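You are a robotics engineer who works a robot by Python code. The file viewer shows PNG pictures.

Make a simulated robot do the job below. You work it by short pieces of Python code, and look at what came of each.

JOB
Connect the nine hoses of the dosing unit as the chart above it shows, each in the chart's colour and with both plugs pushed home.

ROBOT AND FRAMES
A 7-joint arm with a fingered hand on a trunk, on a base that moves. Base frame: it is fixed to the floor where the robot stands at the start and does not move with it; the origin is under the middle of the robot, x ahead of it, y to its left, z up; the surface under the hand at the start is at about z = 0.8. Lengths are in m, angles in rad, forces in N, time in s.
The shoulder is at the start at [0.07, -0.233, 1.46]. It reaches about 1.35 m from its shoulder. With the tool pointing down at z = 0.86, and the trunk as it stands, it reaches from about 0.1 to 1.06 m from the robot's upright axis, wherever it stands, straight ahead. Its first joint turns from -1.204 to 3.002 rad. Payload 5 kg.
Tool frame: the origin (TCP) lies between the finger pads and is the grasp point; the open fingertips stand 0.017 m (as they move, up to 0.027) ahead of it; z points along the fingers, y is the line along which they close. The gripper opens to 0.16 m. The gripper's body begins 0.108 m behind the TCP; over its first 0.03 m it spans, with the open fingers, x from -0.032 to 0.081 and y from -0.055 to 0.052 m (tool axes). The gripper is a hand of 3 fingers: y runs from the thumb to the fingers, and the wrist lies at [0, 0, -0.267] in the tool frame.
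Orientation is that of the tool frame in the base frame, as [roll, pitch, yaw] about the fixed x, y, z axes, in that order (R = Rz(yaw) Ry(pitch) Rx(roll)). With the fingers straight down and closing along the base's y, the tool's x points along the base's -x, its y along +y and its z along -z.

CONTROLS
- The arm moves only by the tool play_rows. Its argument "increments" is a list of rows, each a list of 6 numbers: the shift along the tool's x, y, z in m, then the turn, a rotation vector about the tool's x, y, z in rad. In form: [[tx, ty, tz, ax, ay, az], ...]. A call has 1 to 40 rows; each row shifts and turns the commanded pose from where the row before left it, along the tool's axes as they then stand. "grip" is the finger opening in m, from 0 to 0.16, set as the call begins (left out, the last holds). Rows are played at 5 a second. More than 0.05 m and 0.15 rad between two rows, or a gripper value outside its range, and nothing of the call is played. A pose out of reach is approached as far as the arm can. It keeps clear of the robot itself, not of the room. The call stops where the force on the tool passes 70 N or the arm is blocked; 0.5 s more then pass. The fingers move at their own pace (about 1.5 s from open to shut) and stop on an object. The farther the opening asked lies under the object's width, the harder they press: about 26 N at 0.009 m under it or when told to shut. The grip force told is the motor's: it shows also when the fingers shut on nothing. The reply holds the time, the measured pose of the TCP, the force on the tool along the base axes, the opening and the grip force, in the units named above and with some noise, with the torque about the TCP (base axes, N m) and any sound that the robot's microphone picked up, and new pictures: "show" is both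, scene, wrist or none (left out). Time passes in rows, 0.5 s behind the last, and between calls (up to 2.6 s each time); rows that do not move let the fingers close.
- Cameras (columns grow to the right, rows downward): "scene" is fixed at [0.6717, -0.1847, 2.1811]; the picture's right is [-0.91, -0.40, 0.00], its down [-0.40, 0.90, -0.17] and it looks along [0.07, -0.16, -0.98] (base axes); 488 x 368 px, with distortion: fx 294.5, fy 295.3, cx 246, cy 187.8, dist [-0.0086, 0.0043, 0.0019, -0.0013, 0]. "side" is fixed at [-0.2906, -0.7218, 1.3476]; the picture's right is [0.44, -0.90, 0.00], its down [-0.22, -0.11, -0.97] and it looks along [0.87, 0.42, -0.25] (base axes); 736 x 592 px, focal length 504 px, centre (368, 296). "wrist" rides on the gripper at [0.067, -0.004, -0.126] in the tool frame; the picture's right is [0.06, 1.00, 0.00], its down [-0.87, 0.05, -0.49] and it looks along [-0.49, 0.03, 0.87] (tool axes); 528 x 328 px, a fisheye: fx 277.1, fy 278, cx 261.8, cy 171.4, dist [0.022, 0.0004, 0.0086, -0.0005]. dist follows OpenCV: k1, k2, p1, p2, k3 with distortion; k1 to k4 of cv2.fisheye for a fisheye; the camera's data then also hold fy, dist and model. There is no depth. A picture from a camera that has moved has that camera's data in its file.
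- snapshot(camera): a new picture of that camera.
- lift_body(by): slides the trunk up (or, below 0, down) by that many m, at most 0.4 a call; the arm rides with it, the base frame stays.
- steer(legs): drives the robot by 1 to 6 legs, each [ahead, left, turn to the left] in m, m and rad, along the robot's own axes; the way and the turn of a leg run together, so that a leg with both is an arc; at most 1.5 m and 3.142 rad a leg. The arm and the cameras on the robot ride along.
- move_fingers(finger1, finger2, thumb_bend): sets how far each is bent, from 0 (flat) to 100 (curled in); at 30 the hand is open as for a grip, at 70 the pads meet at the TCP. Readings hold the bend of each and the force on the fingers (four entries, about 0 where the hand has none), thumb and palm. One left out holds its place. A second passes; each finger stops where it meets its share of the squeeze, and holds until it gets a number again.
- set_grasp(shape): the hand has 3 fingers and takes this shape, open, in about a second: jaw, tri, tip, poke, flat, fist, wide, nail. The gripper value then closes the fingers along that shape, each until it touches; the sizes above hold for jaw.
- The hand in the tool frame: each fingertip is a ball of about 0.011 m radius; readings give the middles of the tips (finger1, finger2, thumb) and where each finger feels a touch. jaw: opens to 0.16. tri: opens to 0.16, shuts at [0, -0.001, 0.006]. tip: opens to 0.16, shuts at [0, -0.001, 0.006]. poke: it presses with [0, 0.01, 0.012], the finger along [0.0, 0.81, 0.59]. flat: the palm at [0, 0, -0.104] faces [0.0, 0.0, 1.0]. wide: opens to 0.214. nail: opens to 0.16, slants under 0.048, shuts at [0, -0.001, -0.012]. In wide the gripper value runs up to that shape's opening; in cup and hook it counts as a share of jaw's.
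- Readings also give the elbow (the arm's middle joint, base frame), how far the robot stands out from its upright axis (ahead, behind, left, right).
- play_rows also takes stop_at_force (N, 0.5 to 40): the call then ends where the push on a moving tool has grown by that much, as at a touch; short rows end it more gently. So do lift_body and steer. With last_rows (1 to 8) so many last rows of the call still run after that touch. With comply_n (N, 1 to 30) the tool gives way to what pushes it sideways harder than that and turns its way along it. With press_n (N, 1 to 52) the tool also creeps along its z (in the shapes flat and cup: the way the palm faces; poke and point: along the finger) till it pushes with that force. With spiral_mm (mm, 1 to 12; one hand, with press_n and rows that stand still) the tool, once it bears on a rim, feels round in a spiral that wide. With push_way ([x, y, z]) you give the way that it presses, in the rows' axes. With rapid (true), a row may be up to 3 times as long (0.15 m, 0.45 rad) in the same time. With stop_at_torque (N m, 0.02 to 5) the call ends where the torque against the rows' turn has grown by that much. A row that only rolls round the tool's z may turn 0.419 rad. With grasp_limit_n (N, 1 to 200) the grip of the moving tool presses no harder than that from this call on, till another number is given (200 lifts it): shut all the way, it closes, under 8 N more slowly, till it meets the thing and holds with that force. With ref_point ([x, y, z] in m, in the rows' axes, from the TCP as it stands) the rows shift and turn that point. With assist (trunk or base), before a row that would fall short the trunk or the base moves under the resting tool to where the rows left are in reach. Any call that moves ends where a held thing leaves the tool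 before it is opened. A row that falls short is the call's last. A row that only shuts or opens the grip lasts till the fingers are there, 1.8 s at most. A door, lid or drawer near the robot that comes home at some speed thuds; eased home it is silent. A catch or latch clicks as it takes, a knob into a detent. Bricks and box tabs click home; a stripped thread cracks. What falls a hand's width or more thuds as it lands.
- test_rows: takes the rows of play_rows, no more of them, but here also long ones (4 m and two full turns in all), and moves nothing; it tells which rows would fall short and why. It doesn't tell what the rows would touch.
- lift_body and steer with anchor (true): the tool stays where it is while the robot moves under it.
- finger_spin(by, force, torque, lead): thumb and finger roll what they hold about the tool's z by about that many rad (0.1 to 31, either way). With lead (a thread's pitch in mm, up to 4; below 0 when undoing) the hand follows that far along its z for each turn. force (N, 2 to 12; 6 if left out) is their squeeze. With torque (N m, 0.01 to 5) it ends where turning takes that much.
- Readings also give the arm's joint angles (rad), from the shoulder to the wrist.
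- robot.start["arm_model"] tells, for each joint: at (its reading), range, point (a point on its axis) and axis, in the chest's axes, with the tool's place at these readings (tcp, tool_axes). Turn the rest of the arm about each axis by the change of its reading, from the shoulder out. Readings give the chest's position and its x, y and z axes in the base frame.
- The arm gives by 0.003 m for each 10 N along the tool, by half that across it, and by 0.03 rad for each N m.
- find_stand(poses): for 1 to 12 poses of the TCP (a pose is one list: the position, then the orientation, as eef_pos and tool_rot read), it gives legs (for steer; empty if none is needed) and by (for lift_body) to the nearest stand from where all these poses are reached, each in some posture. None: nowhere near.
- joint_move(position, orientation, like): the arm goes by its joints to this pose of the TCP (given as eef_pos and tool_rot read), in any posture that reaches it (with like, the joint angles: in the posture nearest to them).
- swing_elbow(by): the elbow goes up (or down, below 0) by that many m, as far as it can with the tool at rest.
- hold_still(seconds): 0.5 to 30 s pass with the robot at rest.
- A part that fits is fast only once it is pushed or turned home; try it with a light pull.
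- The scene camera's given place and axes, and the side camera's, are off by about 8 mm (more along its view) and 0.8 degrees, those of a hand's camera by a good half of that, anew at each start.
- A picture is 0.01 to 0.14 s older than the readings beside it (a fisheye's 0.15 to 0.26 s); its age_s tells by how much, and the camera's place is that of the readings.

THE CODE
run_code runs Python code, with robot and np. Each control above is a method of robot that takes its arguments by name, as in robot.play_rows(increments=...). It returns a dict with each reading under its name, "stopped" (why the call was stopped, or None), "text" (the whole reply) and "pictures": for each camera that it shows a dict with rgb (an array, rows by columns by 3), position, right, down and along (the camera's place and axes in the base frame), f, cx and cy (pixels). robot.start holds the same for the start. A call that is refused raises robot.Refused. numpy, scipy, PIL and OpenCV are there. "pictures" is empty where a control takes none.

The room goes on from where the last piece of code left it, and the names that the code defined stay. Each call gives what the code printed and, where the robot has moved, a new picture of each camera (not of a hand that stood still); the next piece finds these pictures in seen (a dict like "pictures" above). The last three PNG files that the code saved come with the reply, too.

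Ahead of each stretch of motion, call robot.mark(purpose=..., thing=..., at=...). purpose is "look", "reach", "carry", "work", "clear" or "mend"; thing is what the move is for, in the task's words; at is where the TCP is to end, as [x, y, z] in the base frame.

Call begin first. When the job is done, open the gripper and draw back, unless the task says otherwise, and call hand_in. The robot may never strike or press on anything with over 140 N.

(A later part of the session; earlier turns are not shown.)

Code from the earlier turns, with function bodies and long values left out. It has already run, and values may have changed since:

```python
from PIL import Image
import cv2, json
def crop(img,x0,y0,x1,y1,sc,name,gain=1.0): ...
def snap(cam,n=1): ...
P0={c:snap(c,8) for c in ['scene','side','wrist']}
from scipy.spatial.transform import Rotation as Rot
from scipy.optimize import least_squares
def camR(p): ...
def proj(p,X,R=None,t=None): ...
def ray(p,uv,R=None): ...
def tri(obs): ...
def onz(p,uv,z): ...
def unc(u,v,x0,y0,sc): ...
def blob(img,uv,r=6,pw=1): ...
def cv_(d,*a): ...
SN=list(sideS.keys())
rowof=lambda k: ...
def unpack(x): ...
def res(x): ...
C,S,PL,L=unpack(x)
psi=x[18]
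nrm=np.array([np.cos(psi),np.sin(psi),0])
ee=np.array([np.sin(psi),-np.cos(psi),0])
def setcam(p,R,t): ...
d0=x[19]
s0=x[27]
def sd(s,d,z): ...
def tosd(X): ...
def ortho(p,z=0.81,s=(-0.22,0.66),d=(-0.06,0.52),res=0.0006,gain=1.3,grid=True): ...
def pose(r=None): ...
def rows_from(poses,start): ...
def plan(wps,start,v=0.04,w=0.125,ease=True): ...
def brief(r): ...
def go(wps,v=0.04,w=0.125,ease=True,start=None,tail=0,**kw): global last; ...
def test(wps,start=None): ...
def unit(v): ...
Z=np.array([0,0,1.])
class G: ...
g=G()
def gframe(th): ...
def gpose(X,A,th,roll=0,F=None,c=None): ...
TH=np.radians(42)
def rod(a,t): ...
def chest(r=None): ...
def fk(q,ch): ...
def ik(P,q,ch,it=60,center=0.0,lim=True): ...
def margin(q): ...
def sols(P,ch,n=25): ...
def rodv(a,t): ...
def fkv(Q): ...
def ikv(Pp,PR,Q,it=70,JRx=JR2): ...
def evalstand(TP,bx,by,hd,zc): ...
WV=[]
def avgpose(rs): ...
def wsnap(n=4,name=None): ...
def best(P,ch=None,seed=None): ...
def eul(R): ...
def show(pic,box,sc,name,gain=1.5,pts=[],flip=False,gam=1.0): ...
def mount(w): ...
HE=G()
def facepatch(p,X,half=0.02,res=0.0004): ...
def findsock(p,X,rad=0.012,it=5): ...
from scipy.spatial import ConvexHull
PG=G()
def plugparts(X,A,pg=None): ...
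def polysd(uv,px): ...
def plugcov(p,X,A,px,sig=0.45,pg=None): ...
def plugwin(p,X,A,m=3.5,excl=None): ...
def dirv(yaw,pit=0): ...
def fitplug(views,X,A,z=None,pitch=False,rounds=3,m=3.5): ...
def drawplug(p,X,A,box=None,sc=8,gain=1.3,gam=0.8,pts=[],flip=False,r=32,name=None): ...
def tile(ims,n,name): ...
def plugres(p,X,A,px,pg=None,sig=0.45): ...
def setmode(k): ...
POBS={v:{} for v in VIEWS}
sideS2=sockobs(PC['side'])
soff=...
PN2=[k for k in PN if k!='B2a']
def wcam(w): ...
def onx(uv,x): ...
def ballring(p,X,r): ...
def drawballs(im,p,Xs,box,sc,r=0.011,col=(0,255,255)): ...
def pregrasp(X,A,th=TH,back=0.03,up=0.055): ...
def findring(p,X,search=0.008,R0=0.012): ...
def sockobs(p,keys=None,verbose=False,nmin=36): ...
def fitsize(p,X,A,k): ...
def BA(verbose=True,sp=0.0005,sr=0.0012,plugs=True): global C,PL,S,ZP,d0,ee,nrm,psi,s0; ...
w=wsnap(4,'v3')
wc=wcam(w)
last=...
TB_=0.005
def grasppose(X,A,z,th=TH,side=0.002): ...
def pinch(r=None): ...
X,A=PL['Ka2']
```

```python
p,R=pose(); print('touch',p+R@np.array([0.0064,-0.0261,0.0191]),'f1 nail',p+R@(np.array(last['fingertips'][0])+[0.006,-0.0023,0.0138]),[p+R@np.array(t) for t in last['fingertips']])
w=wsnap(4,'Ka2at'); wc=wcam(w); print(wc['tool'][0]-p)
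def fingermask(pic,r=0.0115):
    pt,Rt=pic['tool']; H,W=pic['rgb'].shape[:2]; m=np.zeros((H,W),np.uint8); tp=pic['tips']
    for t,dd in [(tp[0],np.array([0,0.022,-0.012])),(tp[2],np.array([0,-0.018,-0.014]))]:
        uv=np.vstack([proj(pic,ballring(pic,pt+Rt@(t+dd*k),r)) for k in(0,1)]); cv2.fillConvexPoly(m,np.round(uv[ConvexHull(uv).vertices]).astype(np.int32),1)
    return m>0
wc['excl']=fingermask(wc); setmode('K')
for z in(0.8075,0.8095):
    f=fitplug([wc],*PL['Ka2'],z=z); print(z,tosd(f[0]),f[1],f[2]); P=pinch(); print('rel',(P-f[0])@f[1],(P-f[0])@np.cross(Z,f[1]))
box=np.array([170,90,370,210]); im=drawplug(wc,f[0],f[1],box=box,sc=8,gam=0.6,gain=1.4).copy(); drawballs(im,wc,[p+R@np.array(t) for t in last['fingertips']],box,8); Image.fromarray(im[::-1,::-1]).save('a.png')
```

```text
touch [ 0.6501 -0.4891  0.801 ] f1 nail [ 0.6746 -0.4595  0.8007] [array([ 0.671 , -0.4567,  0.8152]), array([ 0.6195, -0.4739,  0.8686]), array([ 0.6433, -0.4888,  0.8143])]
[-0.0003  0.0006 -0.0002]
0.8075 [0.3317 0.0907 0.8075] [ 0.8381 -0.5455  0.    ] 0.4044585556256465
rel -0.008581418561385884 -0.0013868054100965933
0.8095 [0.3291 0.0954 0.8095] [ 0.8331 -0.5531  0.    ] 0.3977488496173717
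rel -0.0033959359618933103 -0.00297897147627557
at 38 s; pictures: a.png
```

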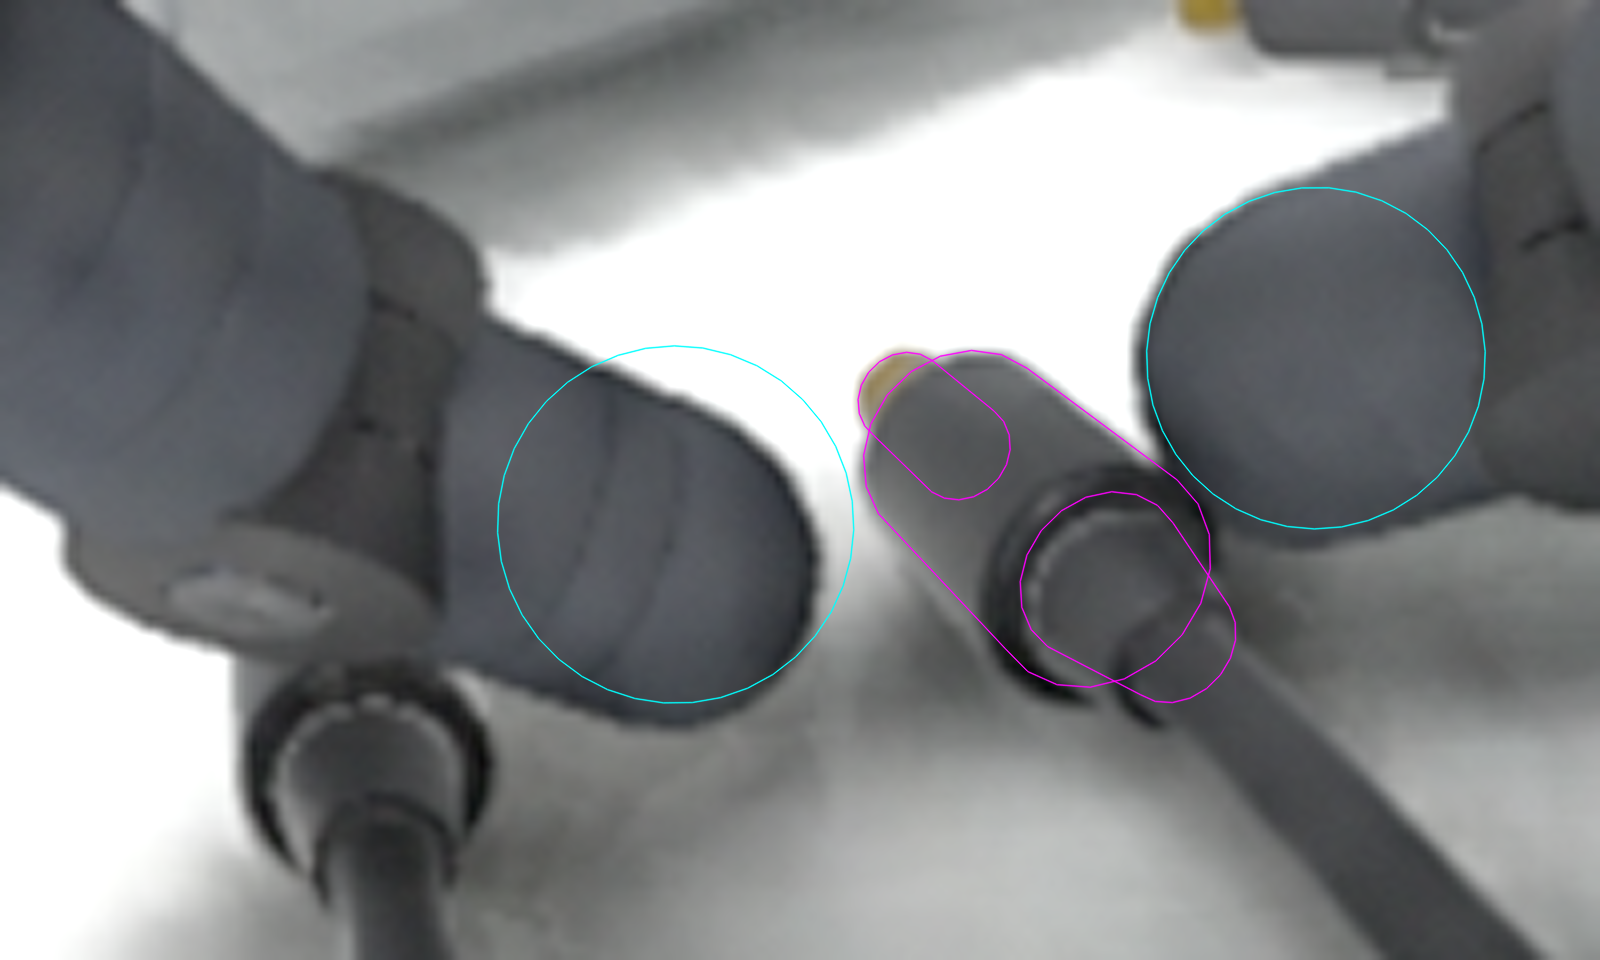

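```python
import inspect
ZPprior=(0.8081,0.0004)
def BA(verbose=True,sp=0.0005,sr=0.0012):
    global C,S,PL,nrm,ee,d0,s0,psi,ZP
    VW=[w for w in WV if w.get('so') or w.get('po')]; nv=len(VW); npl=len(PN2)
    def up(x):
        Cc={c:(Rot.from_rotvec(x[6*i:6*i+3]).as_matrix()@camR(P0[c]),P0[c]['position']+x[6*i+3:6*i+6]) for i,c in enumerate(['scene','side'])}
        hR=Rot.from_rotvec(x[12:15]).as_matrix()@HE.R0; ht=HE.t0+x[15:18]
        ps=x[18]; n=dirv(ps); e=dirv(ps-np.pi/2)
        Ss={k:n*x[19+rowof(k)]+e*x[27+i]+Z*x[23+rowof(k)] for i,k in enumerate(SN)}
        pl=x[46:46+3*npl].reshape(-1,3); Pp={k:(np.array([pl[i,0],pl[i,1],x[45]]),dirv(pl[i,2])) for i,k in enumerate(PN2)}
        return Cc,hR,ht,Ss,Pp,x[46+3*npl:-3].reshape(-1,6),x[-3:]
    def f(x,rep=False):
        Cc,hR,ht,Ss,Pp,dv,intr=up(x); r=[]
        def add(p,R,t,so,po,ws,wp,nm):
            a=[]
            if so: a.append((proj(p,np.array([Ss[k] for k in so]),R,t)-np.array(list(so.values()))).ravel()/ws)
            if po: a.append((proj(p,np.array([Pp[k][0]+Pp[k][1]*t_ for k in po for t_ in(-0.012,0.022)]),R,t)-np.vstack(list(po.values()))).ravel()/wp)
            if rep: print(nm,[round(float(np.sqrt(np.mean(b**2))),2) for b in a],end='; ')
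            r.extend(a)
        add(P0['side'],*Cc['side'],sideS2,POBS['side'],0.1,0.4,'side'); add(P0['scene'],*Cc['scene'],{},POBS['scene'],1,0.25,'scene')
        for w,e in zip(VW,dv):
            Rt=camR(w)@HE.R0.T; pt=w['position']-Rt@HE.t0+e[3:]; Rt=Rot.from_rotvec(e[:3]).as_matrix()@Rt
            q=dict(w); q['cx']=w['cx']+intr[0]; q['cy']=w['cy']+intr[1]; q['f']=w['f']*(1+intr[2]); q['fy']=w['fy']*(1+intr[2])
            add(q,Rt@hR,pt+Rt@ht,w.get('so'),w.get('po'),0.15,0.35 if pt[2]>1.0 else 0.9,w['name']); r.append(e/np.r_[[sr]*3,[sp]*3])
        for i in range(3):
            k=0.55 if i==2 else 1; r.append(x[6*i:6*i+6]/np.r_[[0.009*k]*3,[0.006*k]*3])
        r.append((x[20:23]-x[19])/0.001); r.append(intr/[0.5,0.5,0.001]); r.append([(x[45]-ZPprior[0])/ZPprior[1]])
        sv=x[27:45]-np.array([soff[k] for k in SN]); r.append((sv[:12]-sv[:12].mean())/0.0001); r.append((sv[12:15]-sv[12:15].mean())/0.0001); r.append((sv[15:]-sv[15:].mean())/0.0001)
        return np.concatenate(r)
    x0=np.r_[np.zeros(18),psi,[S['W1']@nrm]*4,[S[k][2] for k in('W1','M1H','WASH','TA')],[S[k]@ee for k in SN],0.808,np.ravel([[PL[k][0][0],PL[k][0][1],np.arctan2(PL[k][1][1],PL[k][1][0])] for k in PN2]),np.zeros(6*nv+3)]
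    so=least_squares(f,x0,loss='soft_l1',x_scale='jac'); x=so.x; f(x,verbose)
    Cc,HE.R,HE.t,S,Pp,dv,intr=up(x); C.update(Cc); PL.update(Pp); psi=x[18]; nrm=dirv(psi); ee=dirv(psi-np.pi/2); d0=x[20]; s0=S['M1H']@ee; ZP=x[45]; HE.intr=intr
    sg=np.sqrt(np.diag(np.linalg.inv(so.jac.T@so.jac)))
    if verbose:
        print(); print(x[:18].reshape(3,6),'\nsig',sg[12:18],'intr',intr); print('psi',np.degrees(psi),'d',x[19:23],sg[20],'z',x[23:27],'zp',ZP,sg[45]); print(dv*1000)
w['so']=sockobs(wc,['TB','TC'],True)
BA()
X,A=PL['Ka2']; P=pinch(); print('rel',(P-X)@A,(P-X)@np.cross(Z,A))
wc=wcam(w); im=drawplug(wc,X,A,box=box,sc=8,gam=0.6,gain=1.4).copy(); drawballs(im,wc,[wc['tool'][0]+wc['tool'][1]@np.array(t) for t in last['fingertips']],box,8); Image.fromarray(im[::-1,::-1]).save('a.png')
```

```text
TB True [-2.03  0.   -0.31] 12.03 48 0.04
TC True [-2.25  0.   -0.13] 11.97 49 0.06
side [0.48, 0.9]; scene [0.64]; start [0.33, 0.3]; v1 [0.38, 0.39]; v2 [0.32, 0.55]; Ka2pre3 [0.36, 0.38]; v3 [0.47]; Ka2at [0.41]; 
[[ 0.004   0.0044 -0.0023  0.0008  0.0016 -0.0102]
 [-0.0004 -0.0063  0.0071 -0.0039  0.0007  0.0047]
 [ 0.0001 -0.0035  0.0026  0.001   0.0003  0.0087]] 
sig [0.0017 0.0022 0.0021 0.0008 0.001  0.0008] intr [ 0.08   -0.1722 -0.0008]
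psi -21.39059428362895 d [0.8804 0.8806 0.8807 0.8808] 0.0008812870735875235 z [1.1706 1.026  0.8842 0.887 ] zp 0.808102568047117 0.0003949624675241008
[[-1.2419  0.7305  0.2426 -0.3193 -0.2373  0.1045]
 [-0.1935 -1.2191  0.2544  0.2602  1.115   0.3316]
 [-0.2133  0.1704  0.3983  0.1973  0.0259 -1.4273]
 [ 0.1803 -1.1236 -0.5012 -0.0028  0.1325  0.0159]
 [ 0.3442 -0.1089  0.5202  0.3852 -0.0044 -0.0012]
 [ 0.3636 -0.2889 -0.214  -0.8435 -0.7019  0.0859]]
rel -0.004863810852114856 0.000173591578247479
at 38 s; pictures: a.png
```

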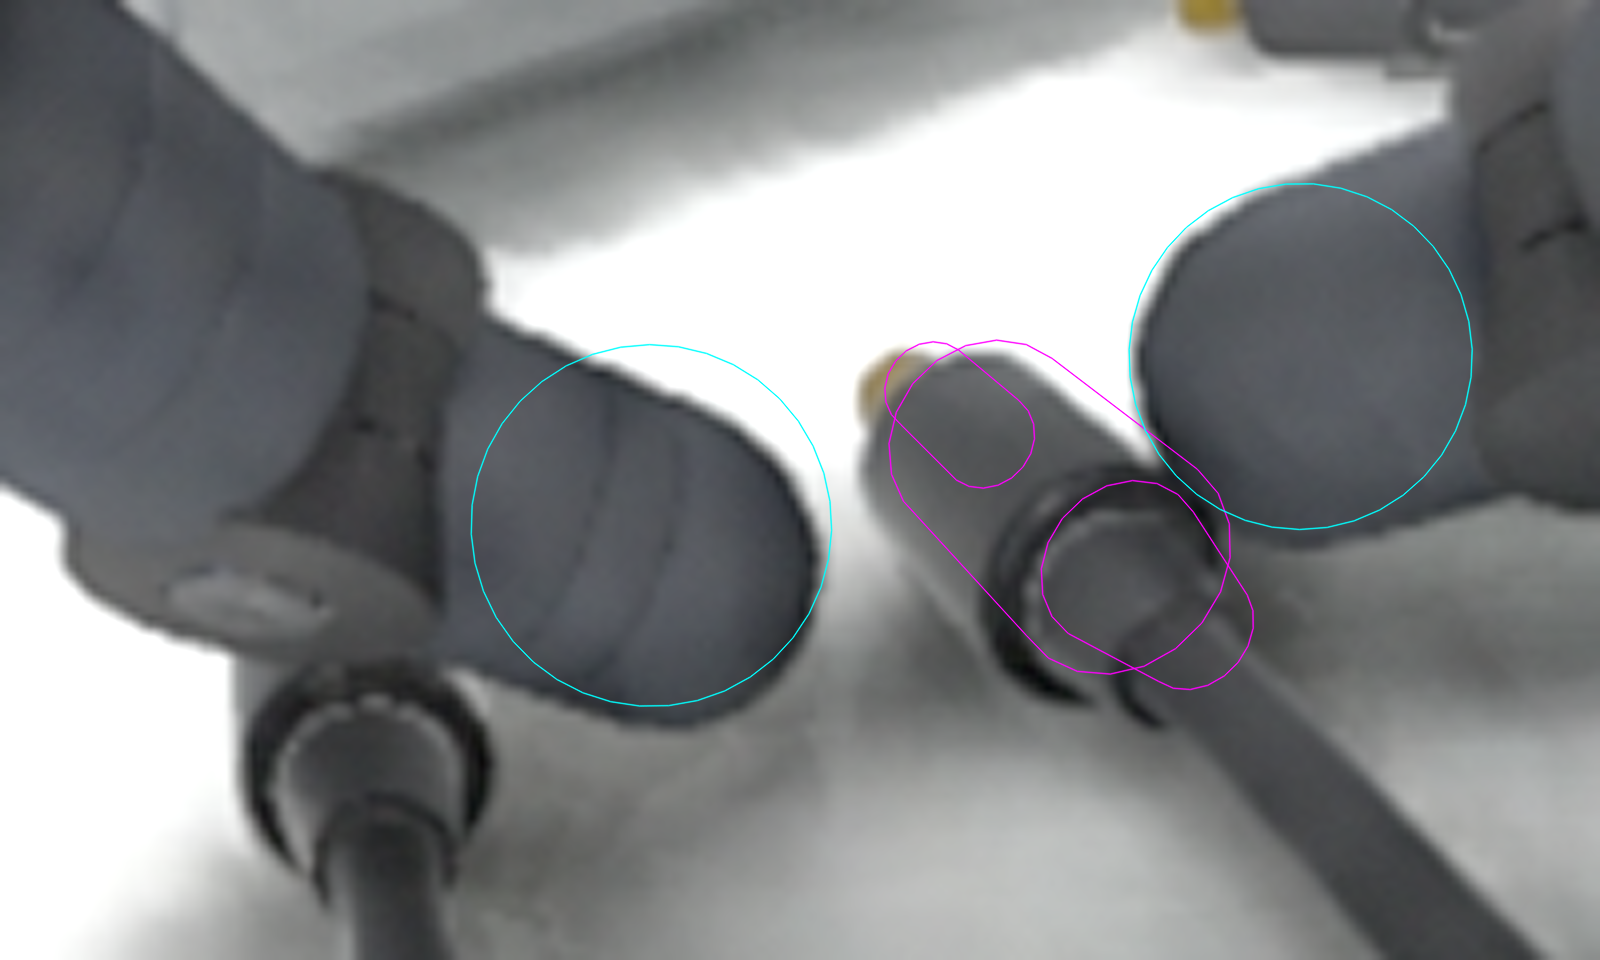

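```python
last=robot.move_fingers(finger1=80); brief(last); print(last['fingertips'],last['finger_force'])
w=wsnap(4,'Ka2g'); wc=wcam(w)
im=show(wc,box,8,None,1.4,gam=0.6).copy(); drawballs(im,wc,[wc['tool'][0]+wc['tool'][1]@np.array(t) for t in last['fingertips']],box,8); Image.fromarray(im[::-1,::-1]).save('a.png')
```

```text
t 39.3 stop None pos [ 0.6633 -0.4696  0.8268] sd [0.322  0.0917 0.8268] F [2.9, 1.8, 5.3] M [0.0, 0.06, 0.03] open 0.017 ff [8.8, 0.0, 0.0, 0.0, 9.7, 0.0] bend [78.0, 100.0, 38.0] q [0.611, 1.196, -1.312, 1.672, -0.274, -0.909, 0.941]
  > mean force: [0.66, 0.42, 2.15]
  > touch: [[0.0116, -0.0136, 0.0031], -, [0.0054, -0.0275, 0.0109]]
[[0.0138, -0.0072, -0.0068], [-0.0155, -0.0252, -0.0533], [-0.0004, -0.0329, 0.0053]] 9.4
at 41 s; pictures: scene, wrist, side, a.png
```

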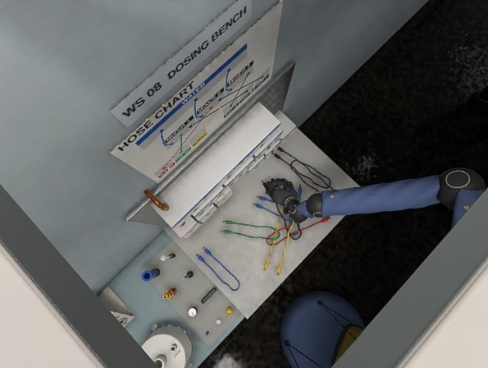

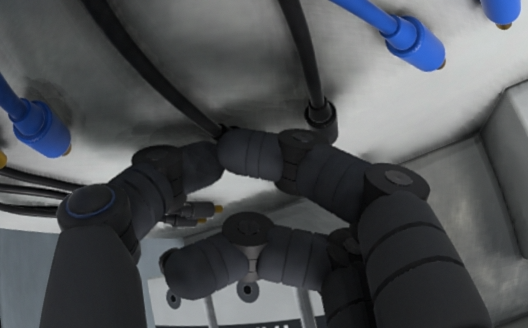

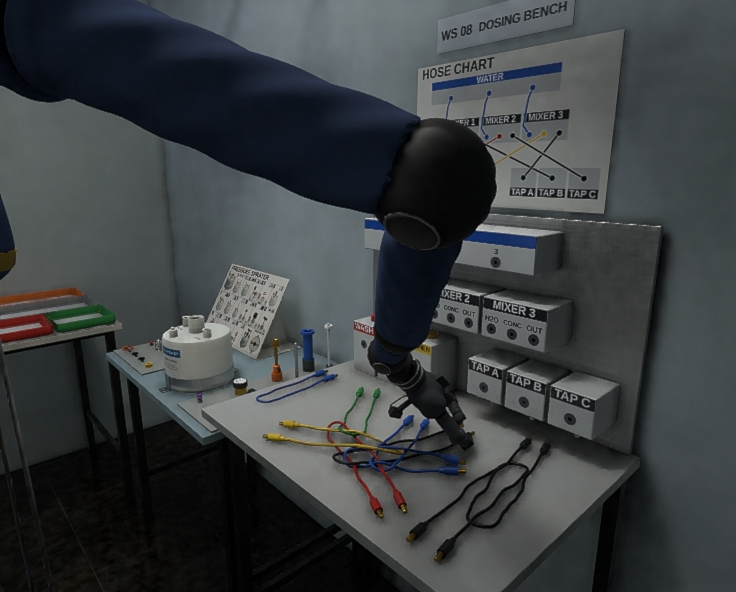

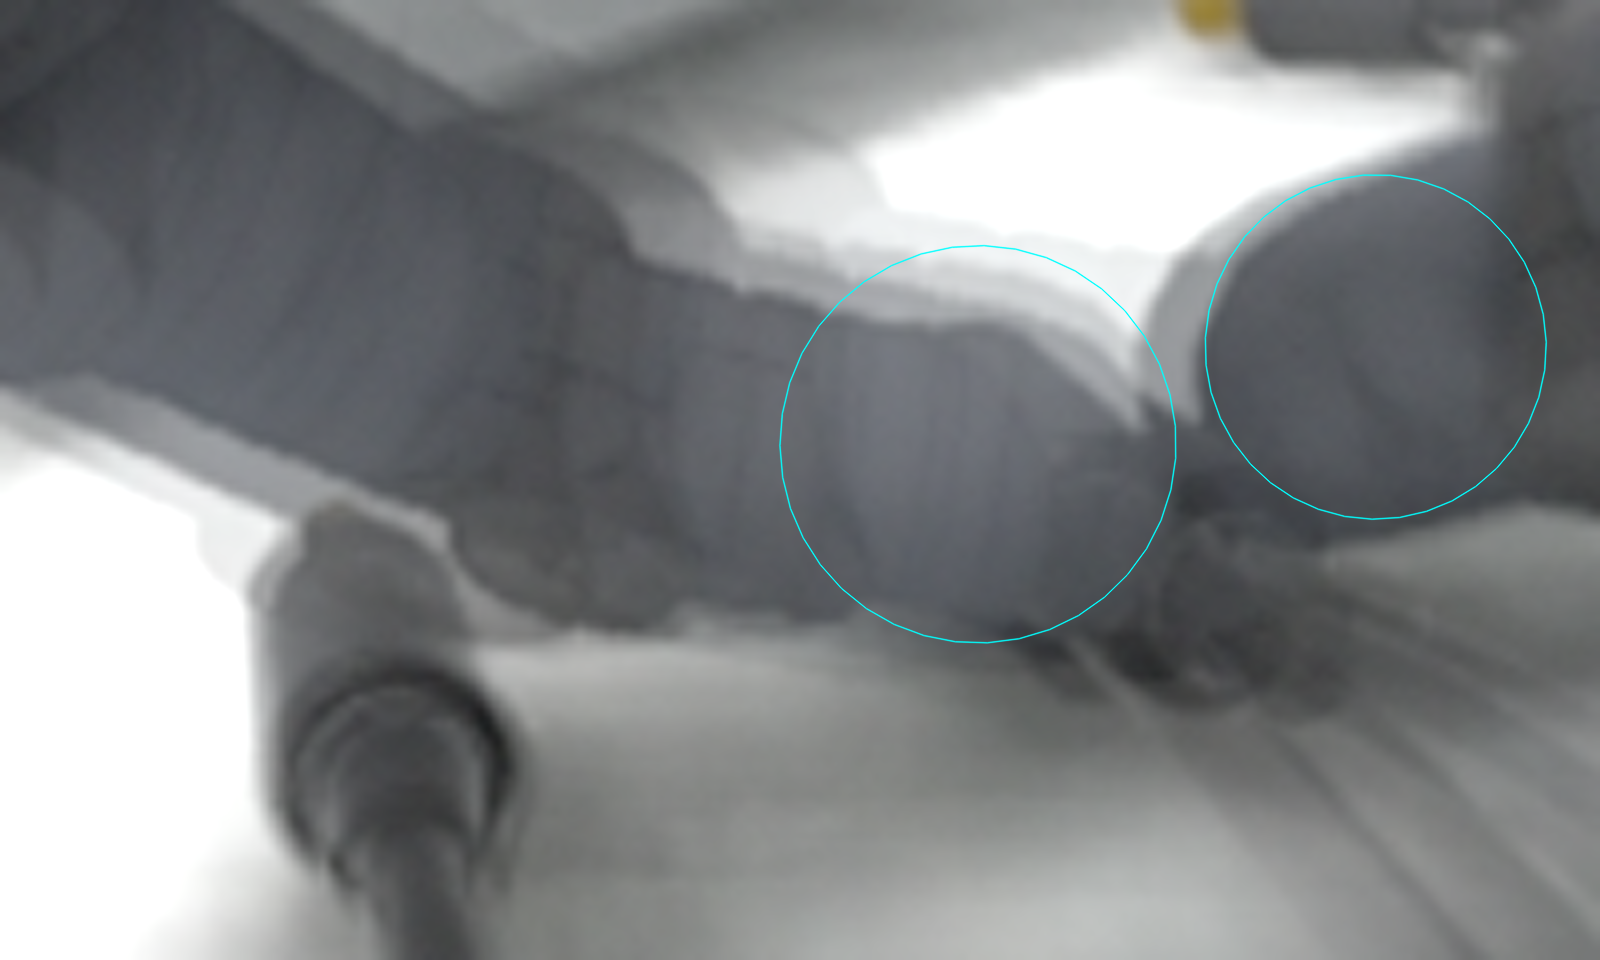

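```python
g.T=np.array([0,-0.011,-0.0045]); g.Fc=np.array([0.015,0.017,0.006]); g.c=(g.T+g.Fc)/2; g.u=unit(g.Fc-g.T)
def gframe(th):
    f0=unit(np.cross(g.u,Z)); f0*=np.sign(f0[0]); z=unit(Z-(Z@g.u)*g.u)
    a=f0*np.cos(th)+z*np.sin(th); return np.array([a,-g.u,np.cross(a,-g.u)]).T
TH=np.radians(45); print(gframe(TH))
seeds=np.array([[0.6,1.2,-1.3,1.7,-0.3,-0.8,-1.5],[0.6,1.2,-1.3,1.7,-0.3,-0.8,2.5],[1.3,1.0,-2.2,1.5,-1.2,0.2,1.0],[1.3,1.0,-2.2,1.5,-1.2,0.2,-1.0],[1.2,0.8,-1.6,1.8,-1.0,-0.8,-0.5]])
for k in ['Ka2','Kb2','G1','Y1','R1','Kc1','B2a','B0b']:
    q,m,el=best(gpose(PL[k][0]+Z*0.006,PL[k][1],TH)); print(k,q.round(2),round(m,2),el.round(2))
for k in ['TA','TC','WASH','M1H','M3O','W1','W3']:
    q,m,el=best(gpose(S[k]-nrm*0.017,nrm,TH)); print(k,q.round(2),round(m,2),el.round(2))
F=gframe(TH)
for nm,v in dict(cam=[0.085,0,-0.115],cam2=[0.085,0,-0.145],block=[-0.058,0,-0.11],f2dip=[-0.015,-0.003,-0.037],f2pip=[-0.015,0.032,-0.055],f2tip=[-0.015,-0.025,-0.053],mcp2=[-0.015,0.035,-0.1],tdip=[0,-0.035,-0.009],tpip=[0,-0.055,-0.05],fdip=[0.015,0.037,-0.008],fpip=[0.015,0.052,-0.053],wrist=[0,0,-0.267],lens=HE.t).items(): print(nm,(F.T@(np.array(v)-g.c)*1000).round(0))
```

```text
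[[ 0.5185 -0.4484  0.7281]
 [-0.5295 -0.8369 -0.1383]
 [ 0.6714 -0.3139 -0.6714]]
Ka2 [ 0.05  0.18  0.15  1.55  0.8  -0.9   1.87] 0.59 [ 0.08 -0.15  0.99]
Kb2 [ 0.12  0.25  0.65  1.37 -0.18 -0.76  1.93] 0.65 [ 0.11 -0.2   1.01]
G1 [-0.01  0.23  0.04  1.64 -0.12 -0.81  2.08] 0.63 [ 0.05 -0.17  0.99]
Y1 [ 0.24  1.09 -0.88  1.72 -0.58  0.17  2.28] 0.72 [ 0.11 -0.53  1.27]
R1 [ 1.35  0.76 -2.43  1.39 -1.35  0.26  0.44] 0.12 [ 0.43 -0.42  1.42]
Kc1 [ 1.2   1.   -2.32  1.   -1.26  0.9   0.7 ] 0.2 [ 0.32 -0.5   1.4 ]
B2a [ 1.31  0.72 -2.31  1.37 -1.37 -0.51 -0.29] 0.09 [ 0.44 -0.39  1.4 ]
B0b [ 0.34  0.01 -0.57  1.26  1.22 -0.91  1.88] 0.25 [ 0.24 -0.03  1.02]
TA [ 1.    1.11 -1.66  1.59 -0.48 -1.   -2.05] 0.6 [ 0.26 -0.53  1.38]
TC [ 0.87  1.31 -1.6   1.49 -0.22 -0.74 -2.28] 0.72 [ 0.16 -0.58  1.42]
WASH [ 1.01  0.49 -1.44  1.28 -1.13 -1.25 -1.57] 0.34 [ 0.46 -0.28  1.27]
M1H [ 1.59  0.54 -2.17  1.59 -1.28 -0.79 -0.97] 0.18 [ 0.52 -0.31  1.53]
M3O [ 1.07  1.36 -1.53  1.73 -0.62 -0.9  -2.09] 0.7 [ 0.16 -0.59  1.46]
W1 [ 1.9   0.5  -2.35  1.74 -1.3  -0.57 -0.88] 0.17 [ 0.51 -0.29  1.68]
W3 [ 1.52  1.26 -1.73  1.87 -1.19 -0.9  -1.64] 0.28 [ 0.22 -0.57  1.52]
cam [-36.   4. 135.]
cam2 [-56.  14. 155.]
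block [-107.   67.   27.]
f2dip [-34.  27.  10.]
f2pip [-64.   3.  17.]
f2tip [-33.  50.  24.]
mcp2 [-96.  15.  47.]
tdip [10. 38.  6.]
tpip [-7. 68. 37.]
fdip [-20. -29.   7.]
fpip [-58. -28.  35.]
wrist [-182.   90.  175.]
lens [-44.  16. 124.]
at 41 s; pictures: none, as the robot has not moved
```

```python
robot.mark(purpose='mend',thing='plug of the black hose for TAP A',at=[float(v) for v in PL['Ka2'][0]])
last=robot.move_fingers(finger1=62); brief(last); print(last['fingertips'])
p,R=pose(); X,A=PL['Ka2']
tgt=gpose(X-A*0.012+Z*0.065,A,TH)
rv=Rot.from_matrix(R.T@tgt[1]).as_rotvec(); print(rv,np.linalg.norm(rv))
up1=(p+Z*0.045-A*0.015,R)
def between(a,b,t,sign=None):
    rv=Rot.from_matrix(a[1].T@b[1]).as_rotvec()
    if sign is not None and np.sign(rv[2])!=sign: rv=rv*(1-2*np.pi/np.linalg.norm(rv))
    return (a[0]+(b[0]-a[0])*t,a[1]@Rot.from_rotvec(rv*t).as_matrix())
wps=[up1]+[between(up1,tgt,t,-1) for t in(0.33,0.66,1)]
rows=rows_from(plan(wps,pose()),pose()); print(len(rows)); print(robot.test_rows(increments=rows)['text'])
print([ (tosd(a[0]).round(3),a[1][:,2].round(2)) for a in wps])
```

```text
t 42.4 stop None pos [ 0.6617 -0.4709  0.8259] sd [0.3238 0.0927 0.8259] F [-0.7, -0.4, 0.7] M [0.01, -0.01, -0.04] open 0.0412 ff [0.1, 0.0, 0.0, 0.0, 0.5, 0.0] bend [63.0, 100.0, 39.0] q [0.611, 1.196, -1.312, 1.672, -0.272, -0.909, 0.939]
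  > mean force: [-0.7, 0.33, 1.58]
  > touch: [-, -, [0.0071, -0.0273, 0.0187]]
[[0.0153, 0.0241, 0.0061], [-0.0155, -0.0252, -0.0533], [0.0003, -0.0291, 0.0056]]
[ 0.2546  0.3424 -3.0377] 3.067549814228303
28
every row is in reach
fingertips at the last pose, as now bent (base frame): [[0.631, -0.488, 0.871], [0.648, -0.412, 0.896], [0.676, -0.457, 0.868]]
[(array([0.32 , 0.107, 0.871]), array([ 0.53, -0.42, -0.74])), (array([0.321, 0.108, 0.87 ]), array([ 0.41, -0.44, -0.8 ])), (array([0.322, 0.108, 0.869]), array([ 0.33, -0.55, -0.77])), (array([0.322, 0.108, 0.869]), array([ 0.37, -0.64, -0.67]))]
at 43 s; pictures: scene, wrist, side
```

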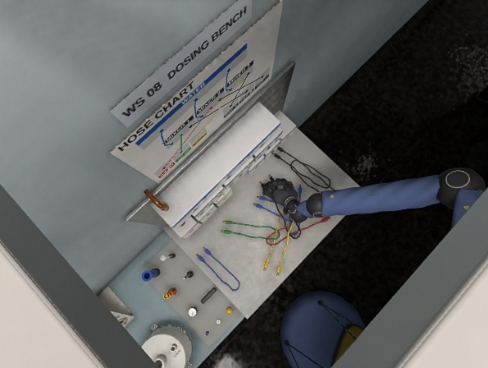

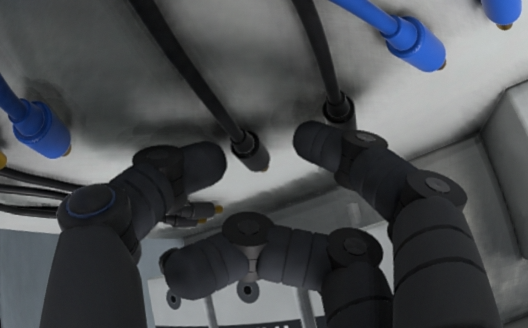

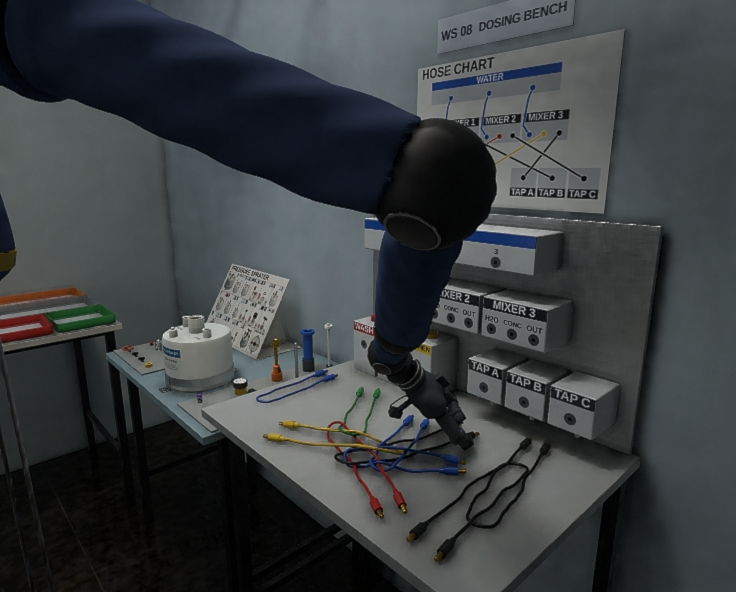

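```python
go([up1],v=0.025)
last=robot.move_fingers(thumb_bend=68); print(last['time'],last['bend'],last['fingertips'],last['finger forces'],last.get('touch'))
last=robot.hold_still(seconds=1.5); print(last['time'],last['bend'],last['fingertips'],last['finger forces'],last.get('touch'))
w=wsnap(3,'f3'); tc=setcam(wcam(w),HE.R,HE.t); tips=np.array(last['fingertips'])
box=np.array([30,90,500,310]); im=show(tc,box,4,None,1.6,gam=0.55).copy(); drawballs(im,tc,tips,box,4); Image.fromarray(im).save('a.png')
```

```text
t 43.8 stop None pos [ 0.651  -0.4632  0.87  ] sd [0.3206 0.1055 0.87  ] F [0.6, -0.3, -0.1] M [0.0, -0.01, -0.01] open 0.0425 ff [0.0, 0.0, 0.1, 0.1, 0.0, 0.0] bend [62.0, 100.0, 39.0] q [0.613, 1.25, -1.267, 1.773, -0.367, -0.949, 1.0]
  > joints allow a turn about the tool's z of: [4.538, -4.538]
44.7 [62.0, 100.0, 69.0] [[0.0153, 0.0265, 0.0074], [-0.0155, -0.0252, -0.0533], [-0.0006, -0.008, -0.003]] [0.1, 0.0, 0.0, 0.0, 0.0, 0.0] None
46.2 [62.0, 100.0, 69.0] [[0.0153, 0.0265, 0.0074], [-0.0155, -0.0252, -0.0533], [0.0006, -0.0067, -0.0037]] [0.0, 0.1, 0.0, 0.0, 0.1, 0.1] None
at 46 s; pictures: scene, wrist, side, a.png
```

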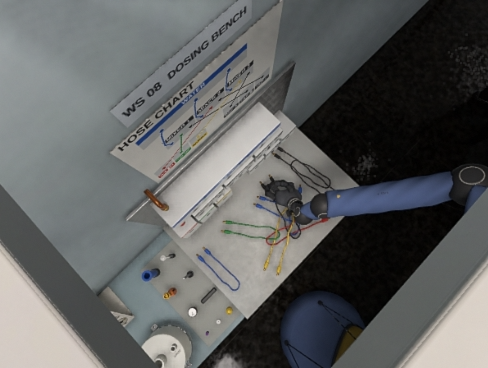

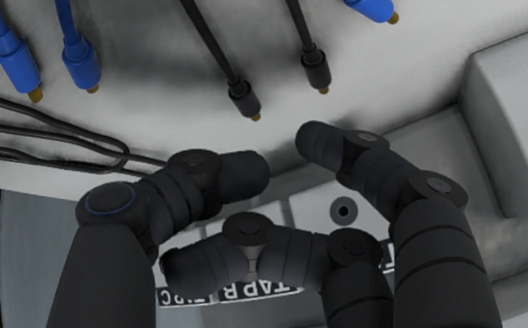

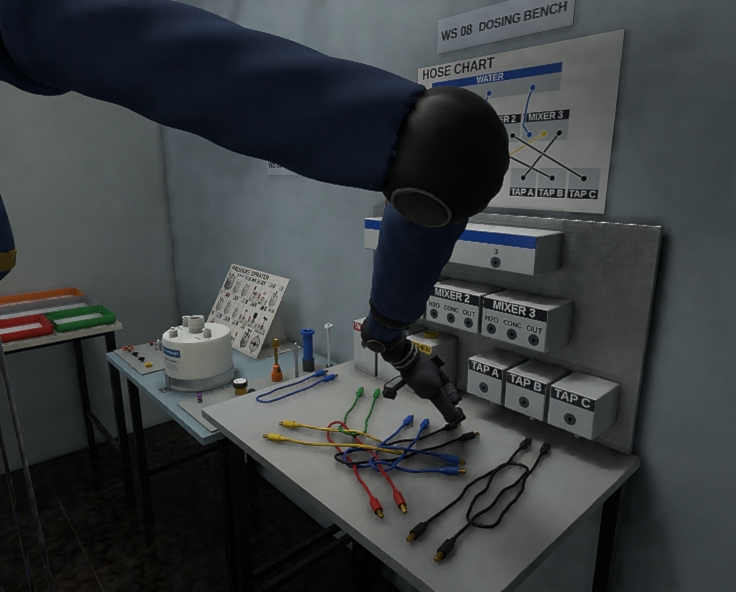

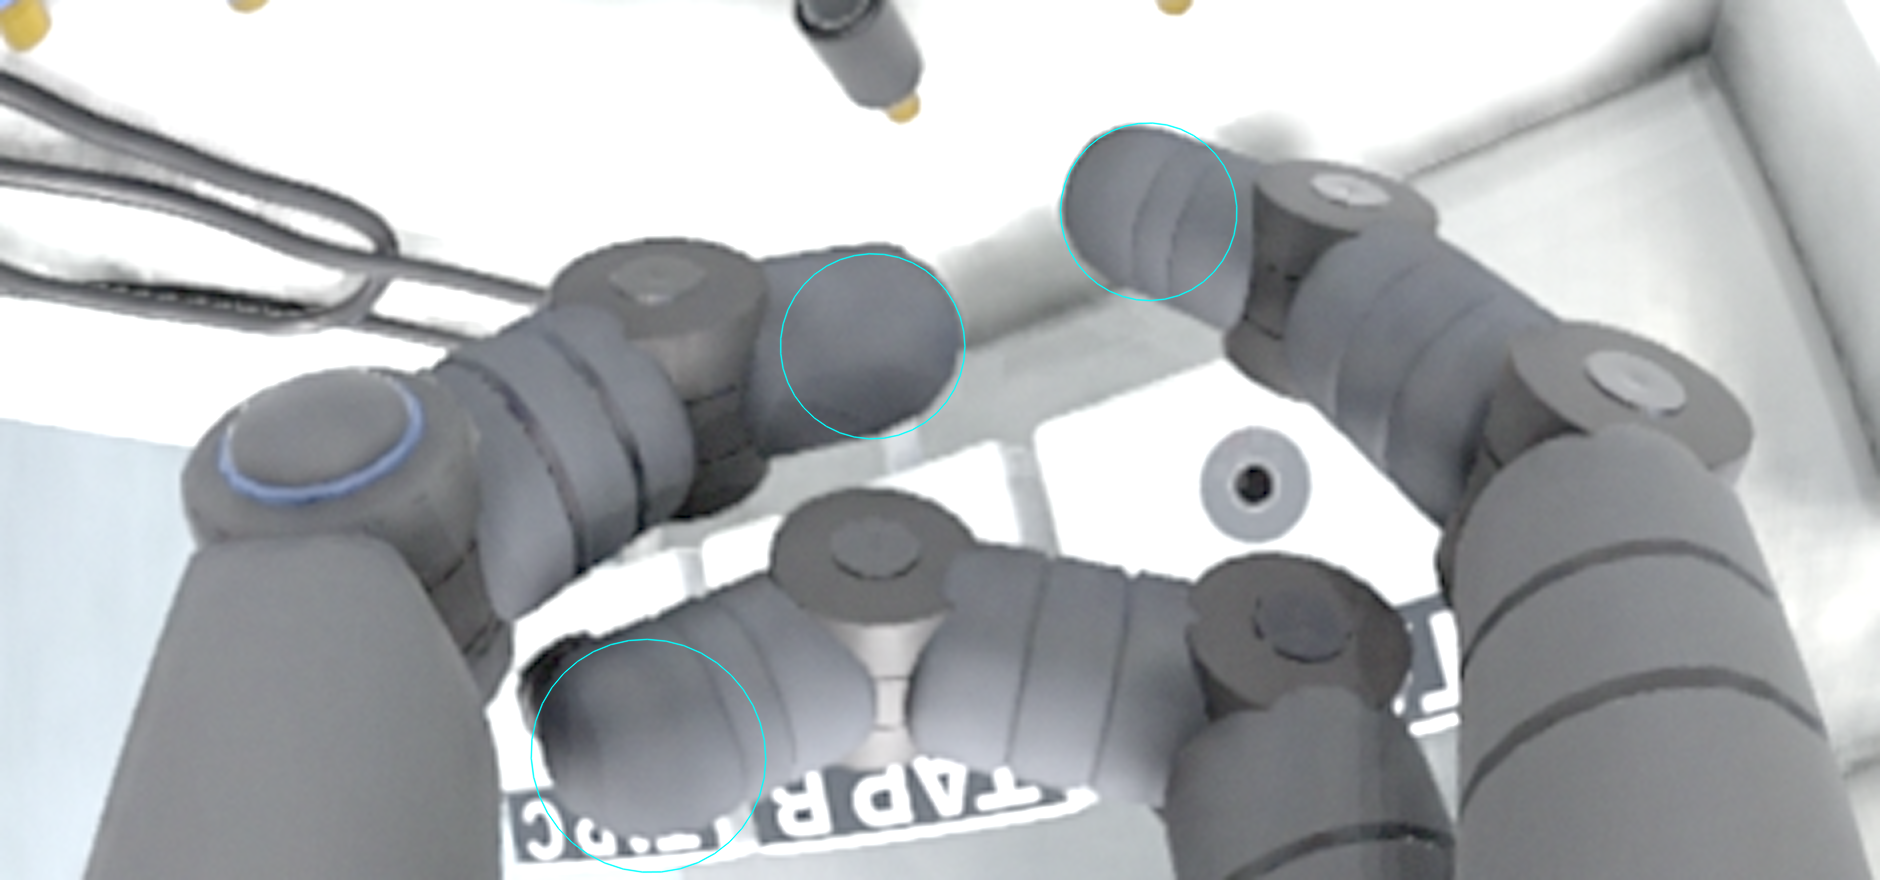

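```python
g.T=np.array([0,-0.009,-0.0037]); g.Fc=np.array([0.015,0.0185,0.0065]); g.c=(g.T+g.Fc)/2; g.u=unit(g.Fc-g.T); g.yaw=np.radians(8); g.drop=0.0063
def gframe(th):
    f0=unit(np.cross(g.u,Z)); f0*=np.sign(f0[0]); z=unit(Z-(Z@g.u)*g.u)
    a=f0*np.cos(th)+z*np.sin(th); return np.array([a,-g.u,np.cross(a,-g.u)]).T@Rot.from_euler('z',-g.yaw).as_matrix()
TB_=0.0055
def grasppose(X,A,z,th=None,back=0.0,side=0.0):
    A=unit([A[0],A[1],0]); U=np.cross(Z,A); P=X-A*(TB_+back)+U*side; return gpose(np.array([P[0],P[1],z]),A,TH if th is None else th)
X,A=PL['Ka1']
robot.mark(purpose='reach',thing='plug of the black hose for TAP A',at=[float(v) for v in grasppose(X,A,0.815)[0]])
last=robot.move_fingers(finger1=64,thumb_bend=65)
st=pose(); tgt=grasppose(X,A,0.858,back=0.035)
wps=[between(st,tgt,t,-1) for t in(0.33,0.66,1)]
for i in(0,1): wps[i]=(wps[i][0]+Z*0.008,wps[i][1])
rows=rows_from(plan(wps,st,w=0.145),st); tr=robot.test_rows(increments=rows); print(len(rows),tr['text'])
if 'every row' in tr['text']:
    go(wps,w=0.145,tail=3); print(last['fingertips'])
    w=wsnap(4,'Ka1pre'); wc=wcam(w); setmode('K'); f=fitplug([wc],X,A,z=ZP); print(tosd(f[0]),tosd(X),f[1],A,f[2])
    drawplug(wc,f[0],f[1],box=(0,0,528,328),sc=3,name='a.png',pts=[S[k] for k in SN])
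```

```text
24 every row is in reach
fingertips at the last pose, as now bent (base frame): [[0.643, -0.44, 0.857], [0.648, -0.363, 0.883], [0.663, -0.407, 0.858]]
t 52.6 stop None pos [ 0.6555 -0.4155  0.8532] sd [0.2745 0.1187 0.8532] F [0.2, -1.2, 0.3] M [-0.01, -0.02, 0.01] open 0.0245 ff [0.0, 0.0, 0.1, 0.0, 0.0, 0.0] bend [64.0, 100.0, 66.0] q [1.157, 1.038, -1.941, 1.728, -0.782, -1.143, -1.484]
  > mean force: [-0.08, -0.06, 0.01]
  > joints allow a turn about the tool's z of: [6.283, -1.92]
[[0.015, 0.0217, 0.0072], [-0.0155, -0.0252, -0.0533], [-0.0001, -0.0126, -0.004]]
[0.2952 0.0831 0.8081] [0.2909 0.0779 0.8081] [ 0.859 -0.512  0.   ] [ 0.8178 -0.5755  0.    ] 0.5144453400426372
at 53 s; pictures: scene, wrist, side, a.png
```

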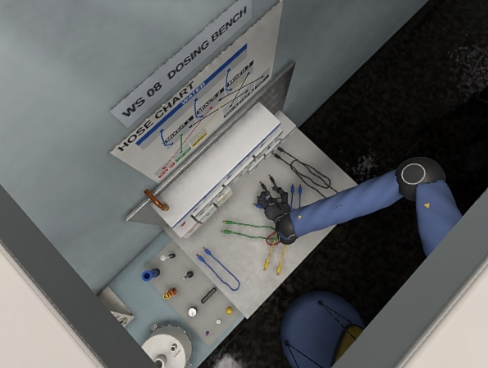

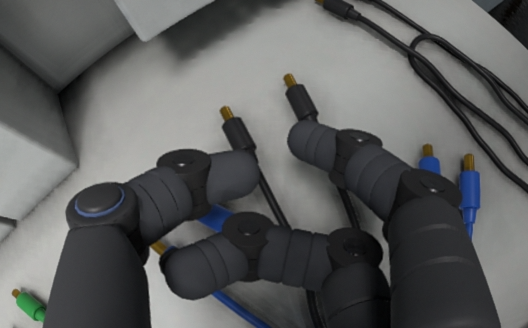

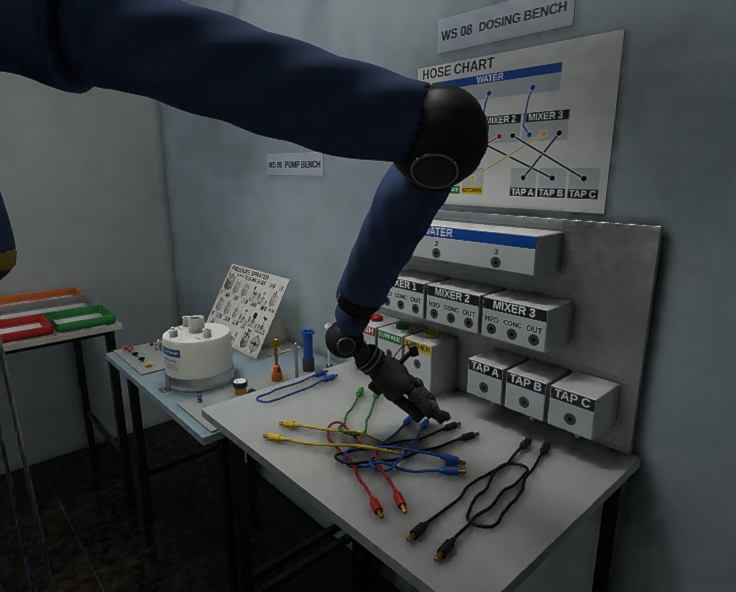

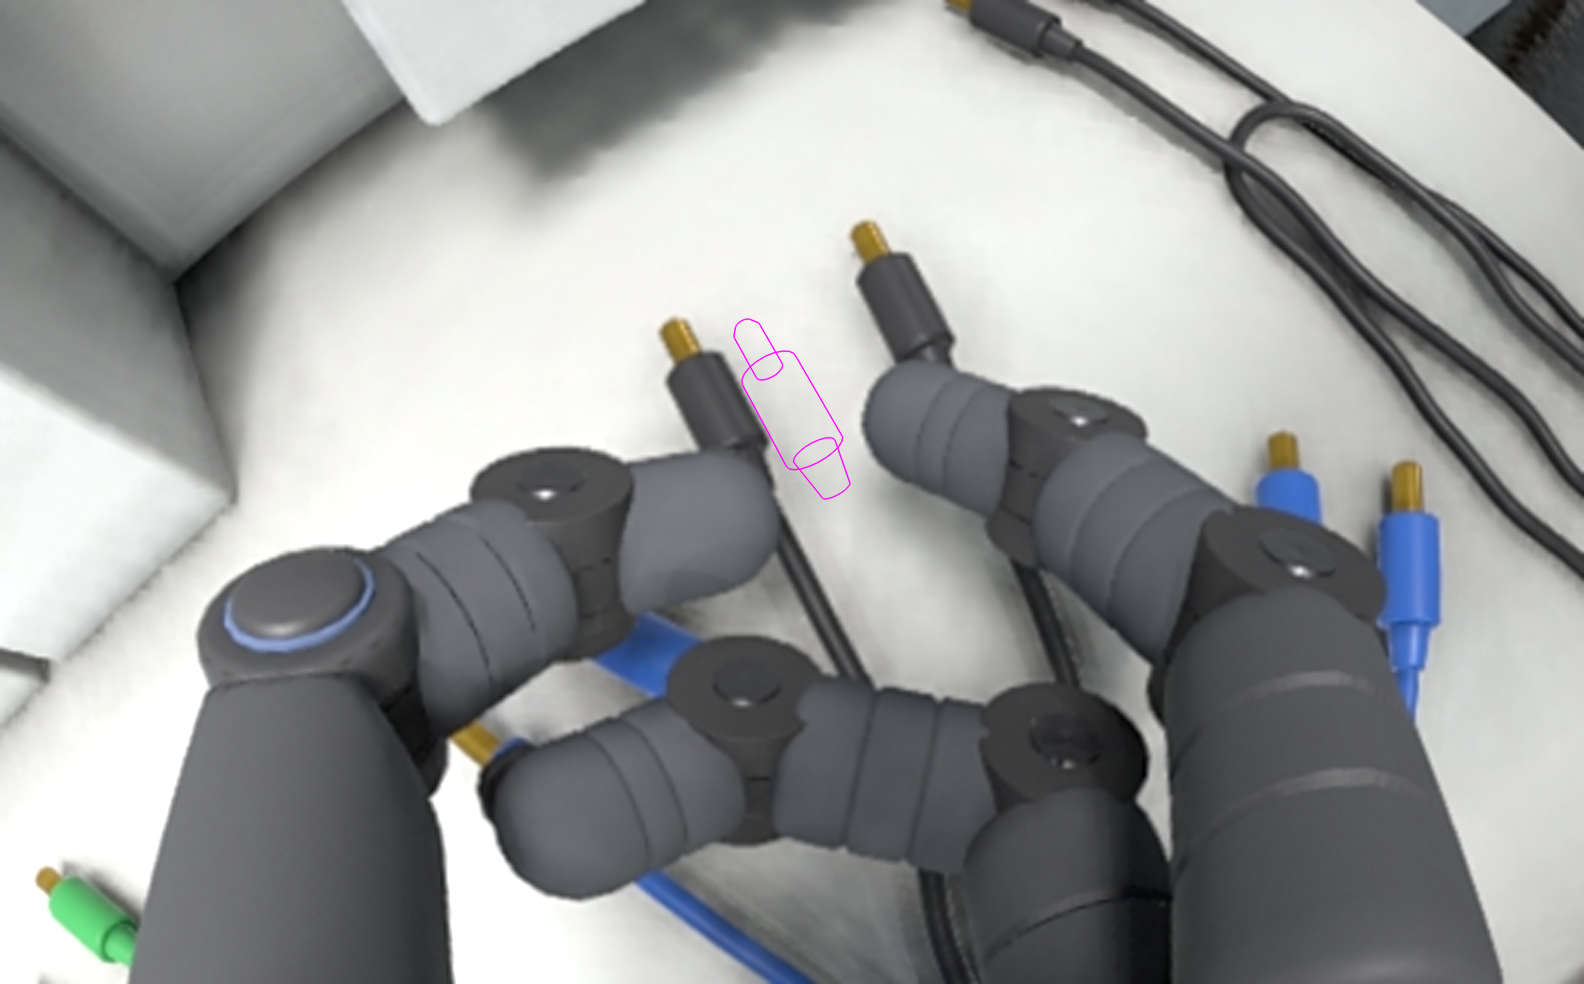

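```python
def fingermask(pic,r=0.012):
    pt,Rt=pic['tool']; H,W=pic['rgb'].shape[:2]; m=np.zeros((H,W),np.uint8); tp=pic['tips']
    f1=[tp[0],tp[0]+[0,0.022,-0.013],tp[0]+[0,0.034,-0.058],np.array([0.015,0.035,-0.095])]; th=[tp[2],tp[2]+[0,-0.023,-0.006],tp[2]+[0,-0.043,-0.05]]
    f2=[tp[1],np.array([-0.015,-0.003,-0.037]),np.array([-0.015,0.03,-0.055])]
    for L in(f1,th,f2):
        for i,(a,b) in enumerate(zip(L,L[1:])):
            uv=np.vstack([proj(pic,ballring(pic,pt+Rt@v,r+0.0025*(i+k))) for k,v in enumerate((a,b))]); cv2.fillConvexPoly(m,np.round(uv[ConvexHull(uv).vertices]).astype(np.int32),1)
    return m>0
def click(p,tip,rear,z=None):
    z=ZP if z is None else z; a=onz(p,tip,z); b=onz(p,rear,z); A=unit(a-b); return a-A*(PG.Lb/2+PG.Lp-0.002),A
wc=wcam(w); wc['excl']=fingermask(wc)
setmode('K'); f=fitplug([wc],*click(wc,(225,110),(247,150)),z=ZP); print('Ka1',tosd(f[0]),f[1],f[2]); fK1=f
f2=fitplug([wc],*click(wc,(289,78),(308,118)),z=ZP); print('Ka2',tosd(f2[0]),f2[1],f2[2],tosd(PL['Ka2'][0])); ims=[drawplug(wc,*f[:2],r=40,sc=5),drawplug(wc,*f2[:2],r=40,sc=5)]
w['po']={}
for k,a,b in[('B2b',(469,158),(470,208)),('G1',(16,293),(42,313))]:
    setmode(k); f=fitplug([wc],*click(wc,a,b),z=ZP); print(k,(tosd(f[0])-tosd(PL[k][0]))*1000,f[2]); ims.append(drawplug(wc,*f[:2],r=40,sc=5)); w['po'][k]=proj(wc,np.array([f[0]-f[1]*0.012,f[0]+f[1]*0.022]))
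tile(ims,4,'a.png')
print(wc['tool'][0]-pose()[0])
```

```text
Ka1 [0.2817 0.0716 0.8081] [ 0.8685 -0.4957  0.    ] 0.5044990235397526
Ka2 [0.3329 0.0777 0.8081] [ 0.8042 -0.5943  0.    ] 0.4778403578485275 [0.3315 0.0953 0.8081]
B2b [ 0.5109 -3.2641  0.    ] 0.32432681072086783
G1 [-2.6671 -3.0117  0.    ] 0.6298396749535248
[ 0.0003  0.0004 -0.0005]
at 53 s; pictures: a.png
```

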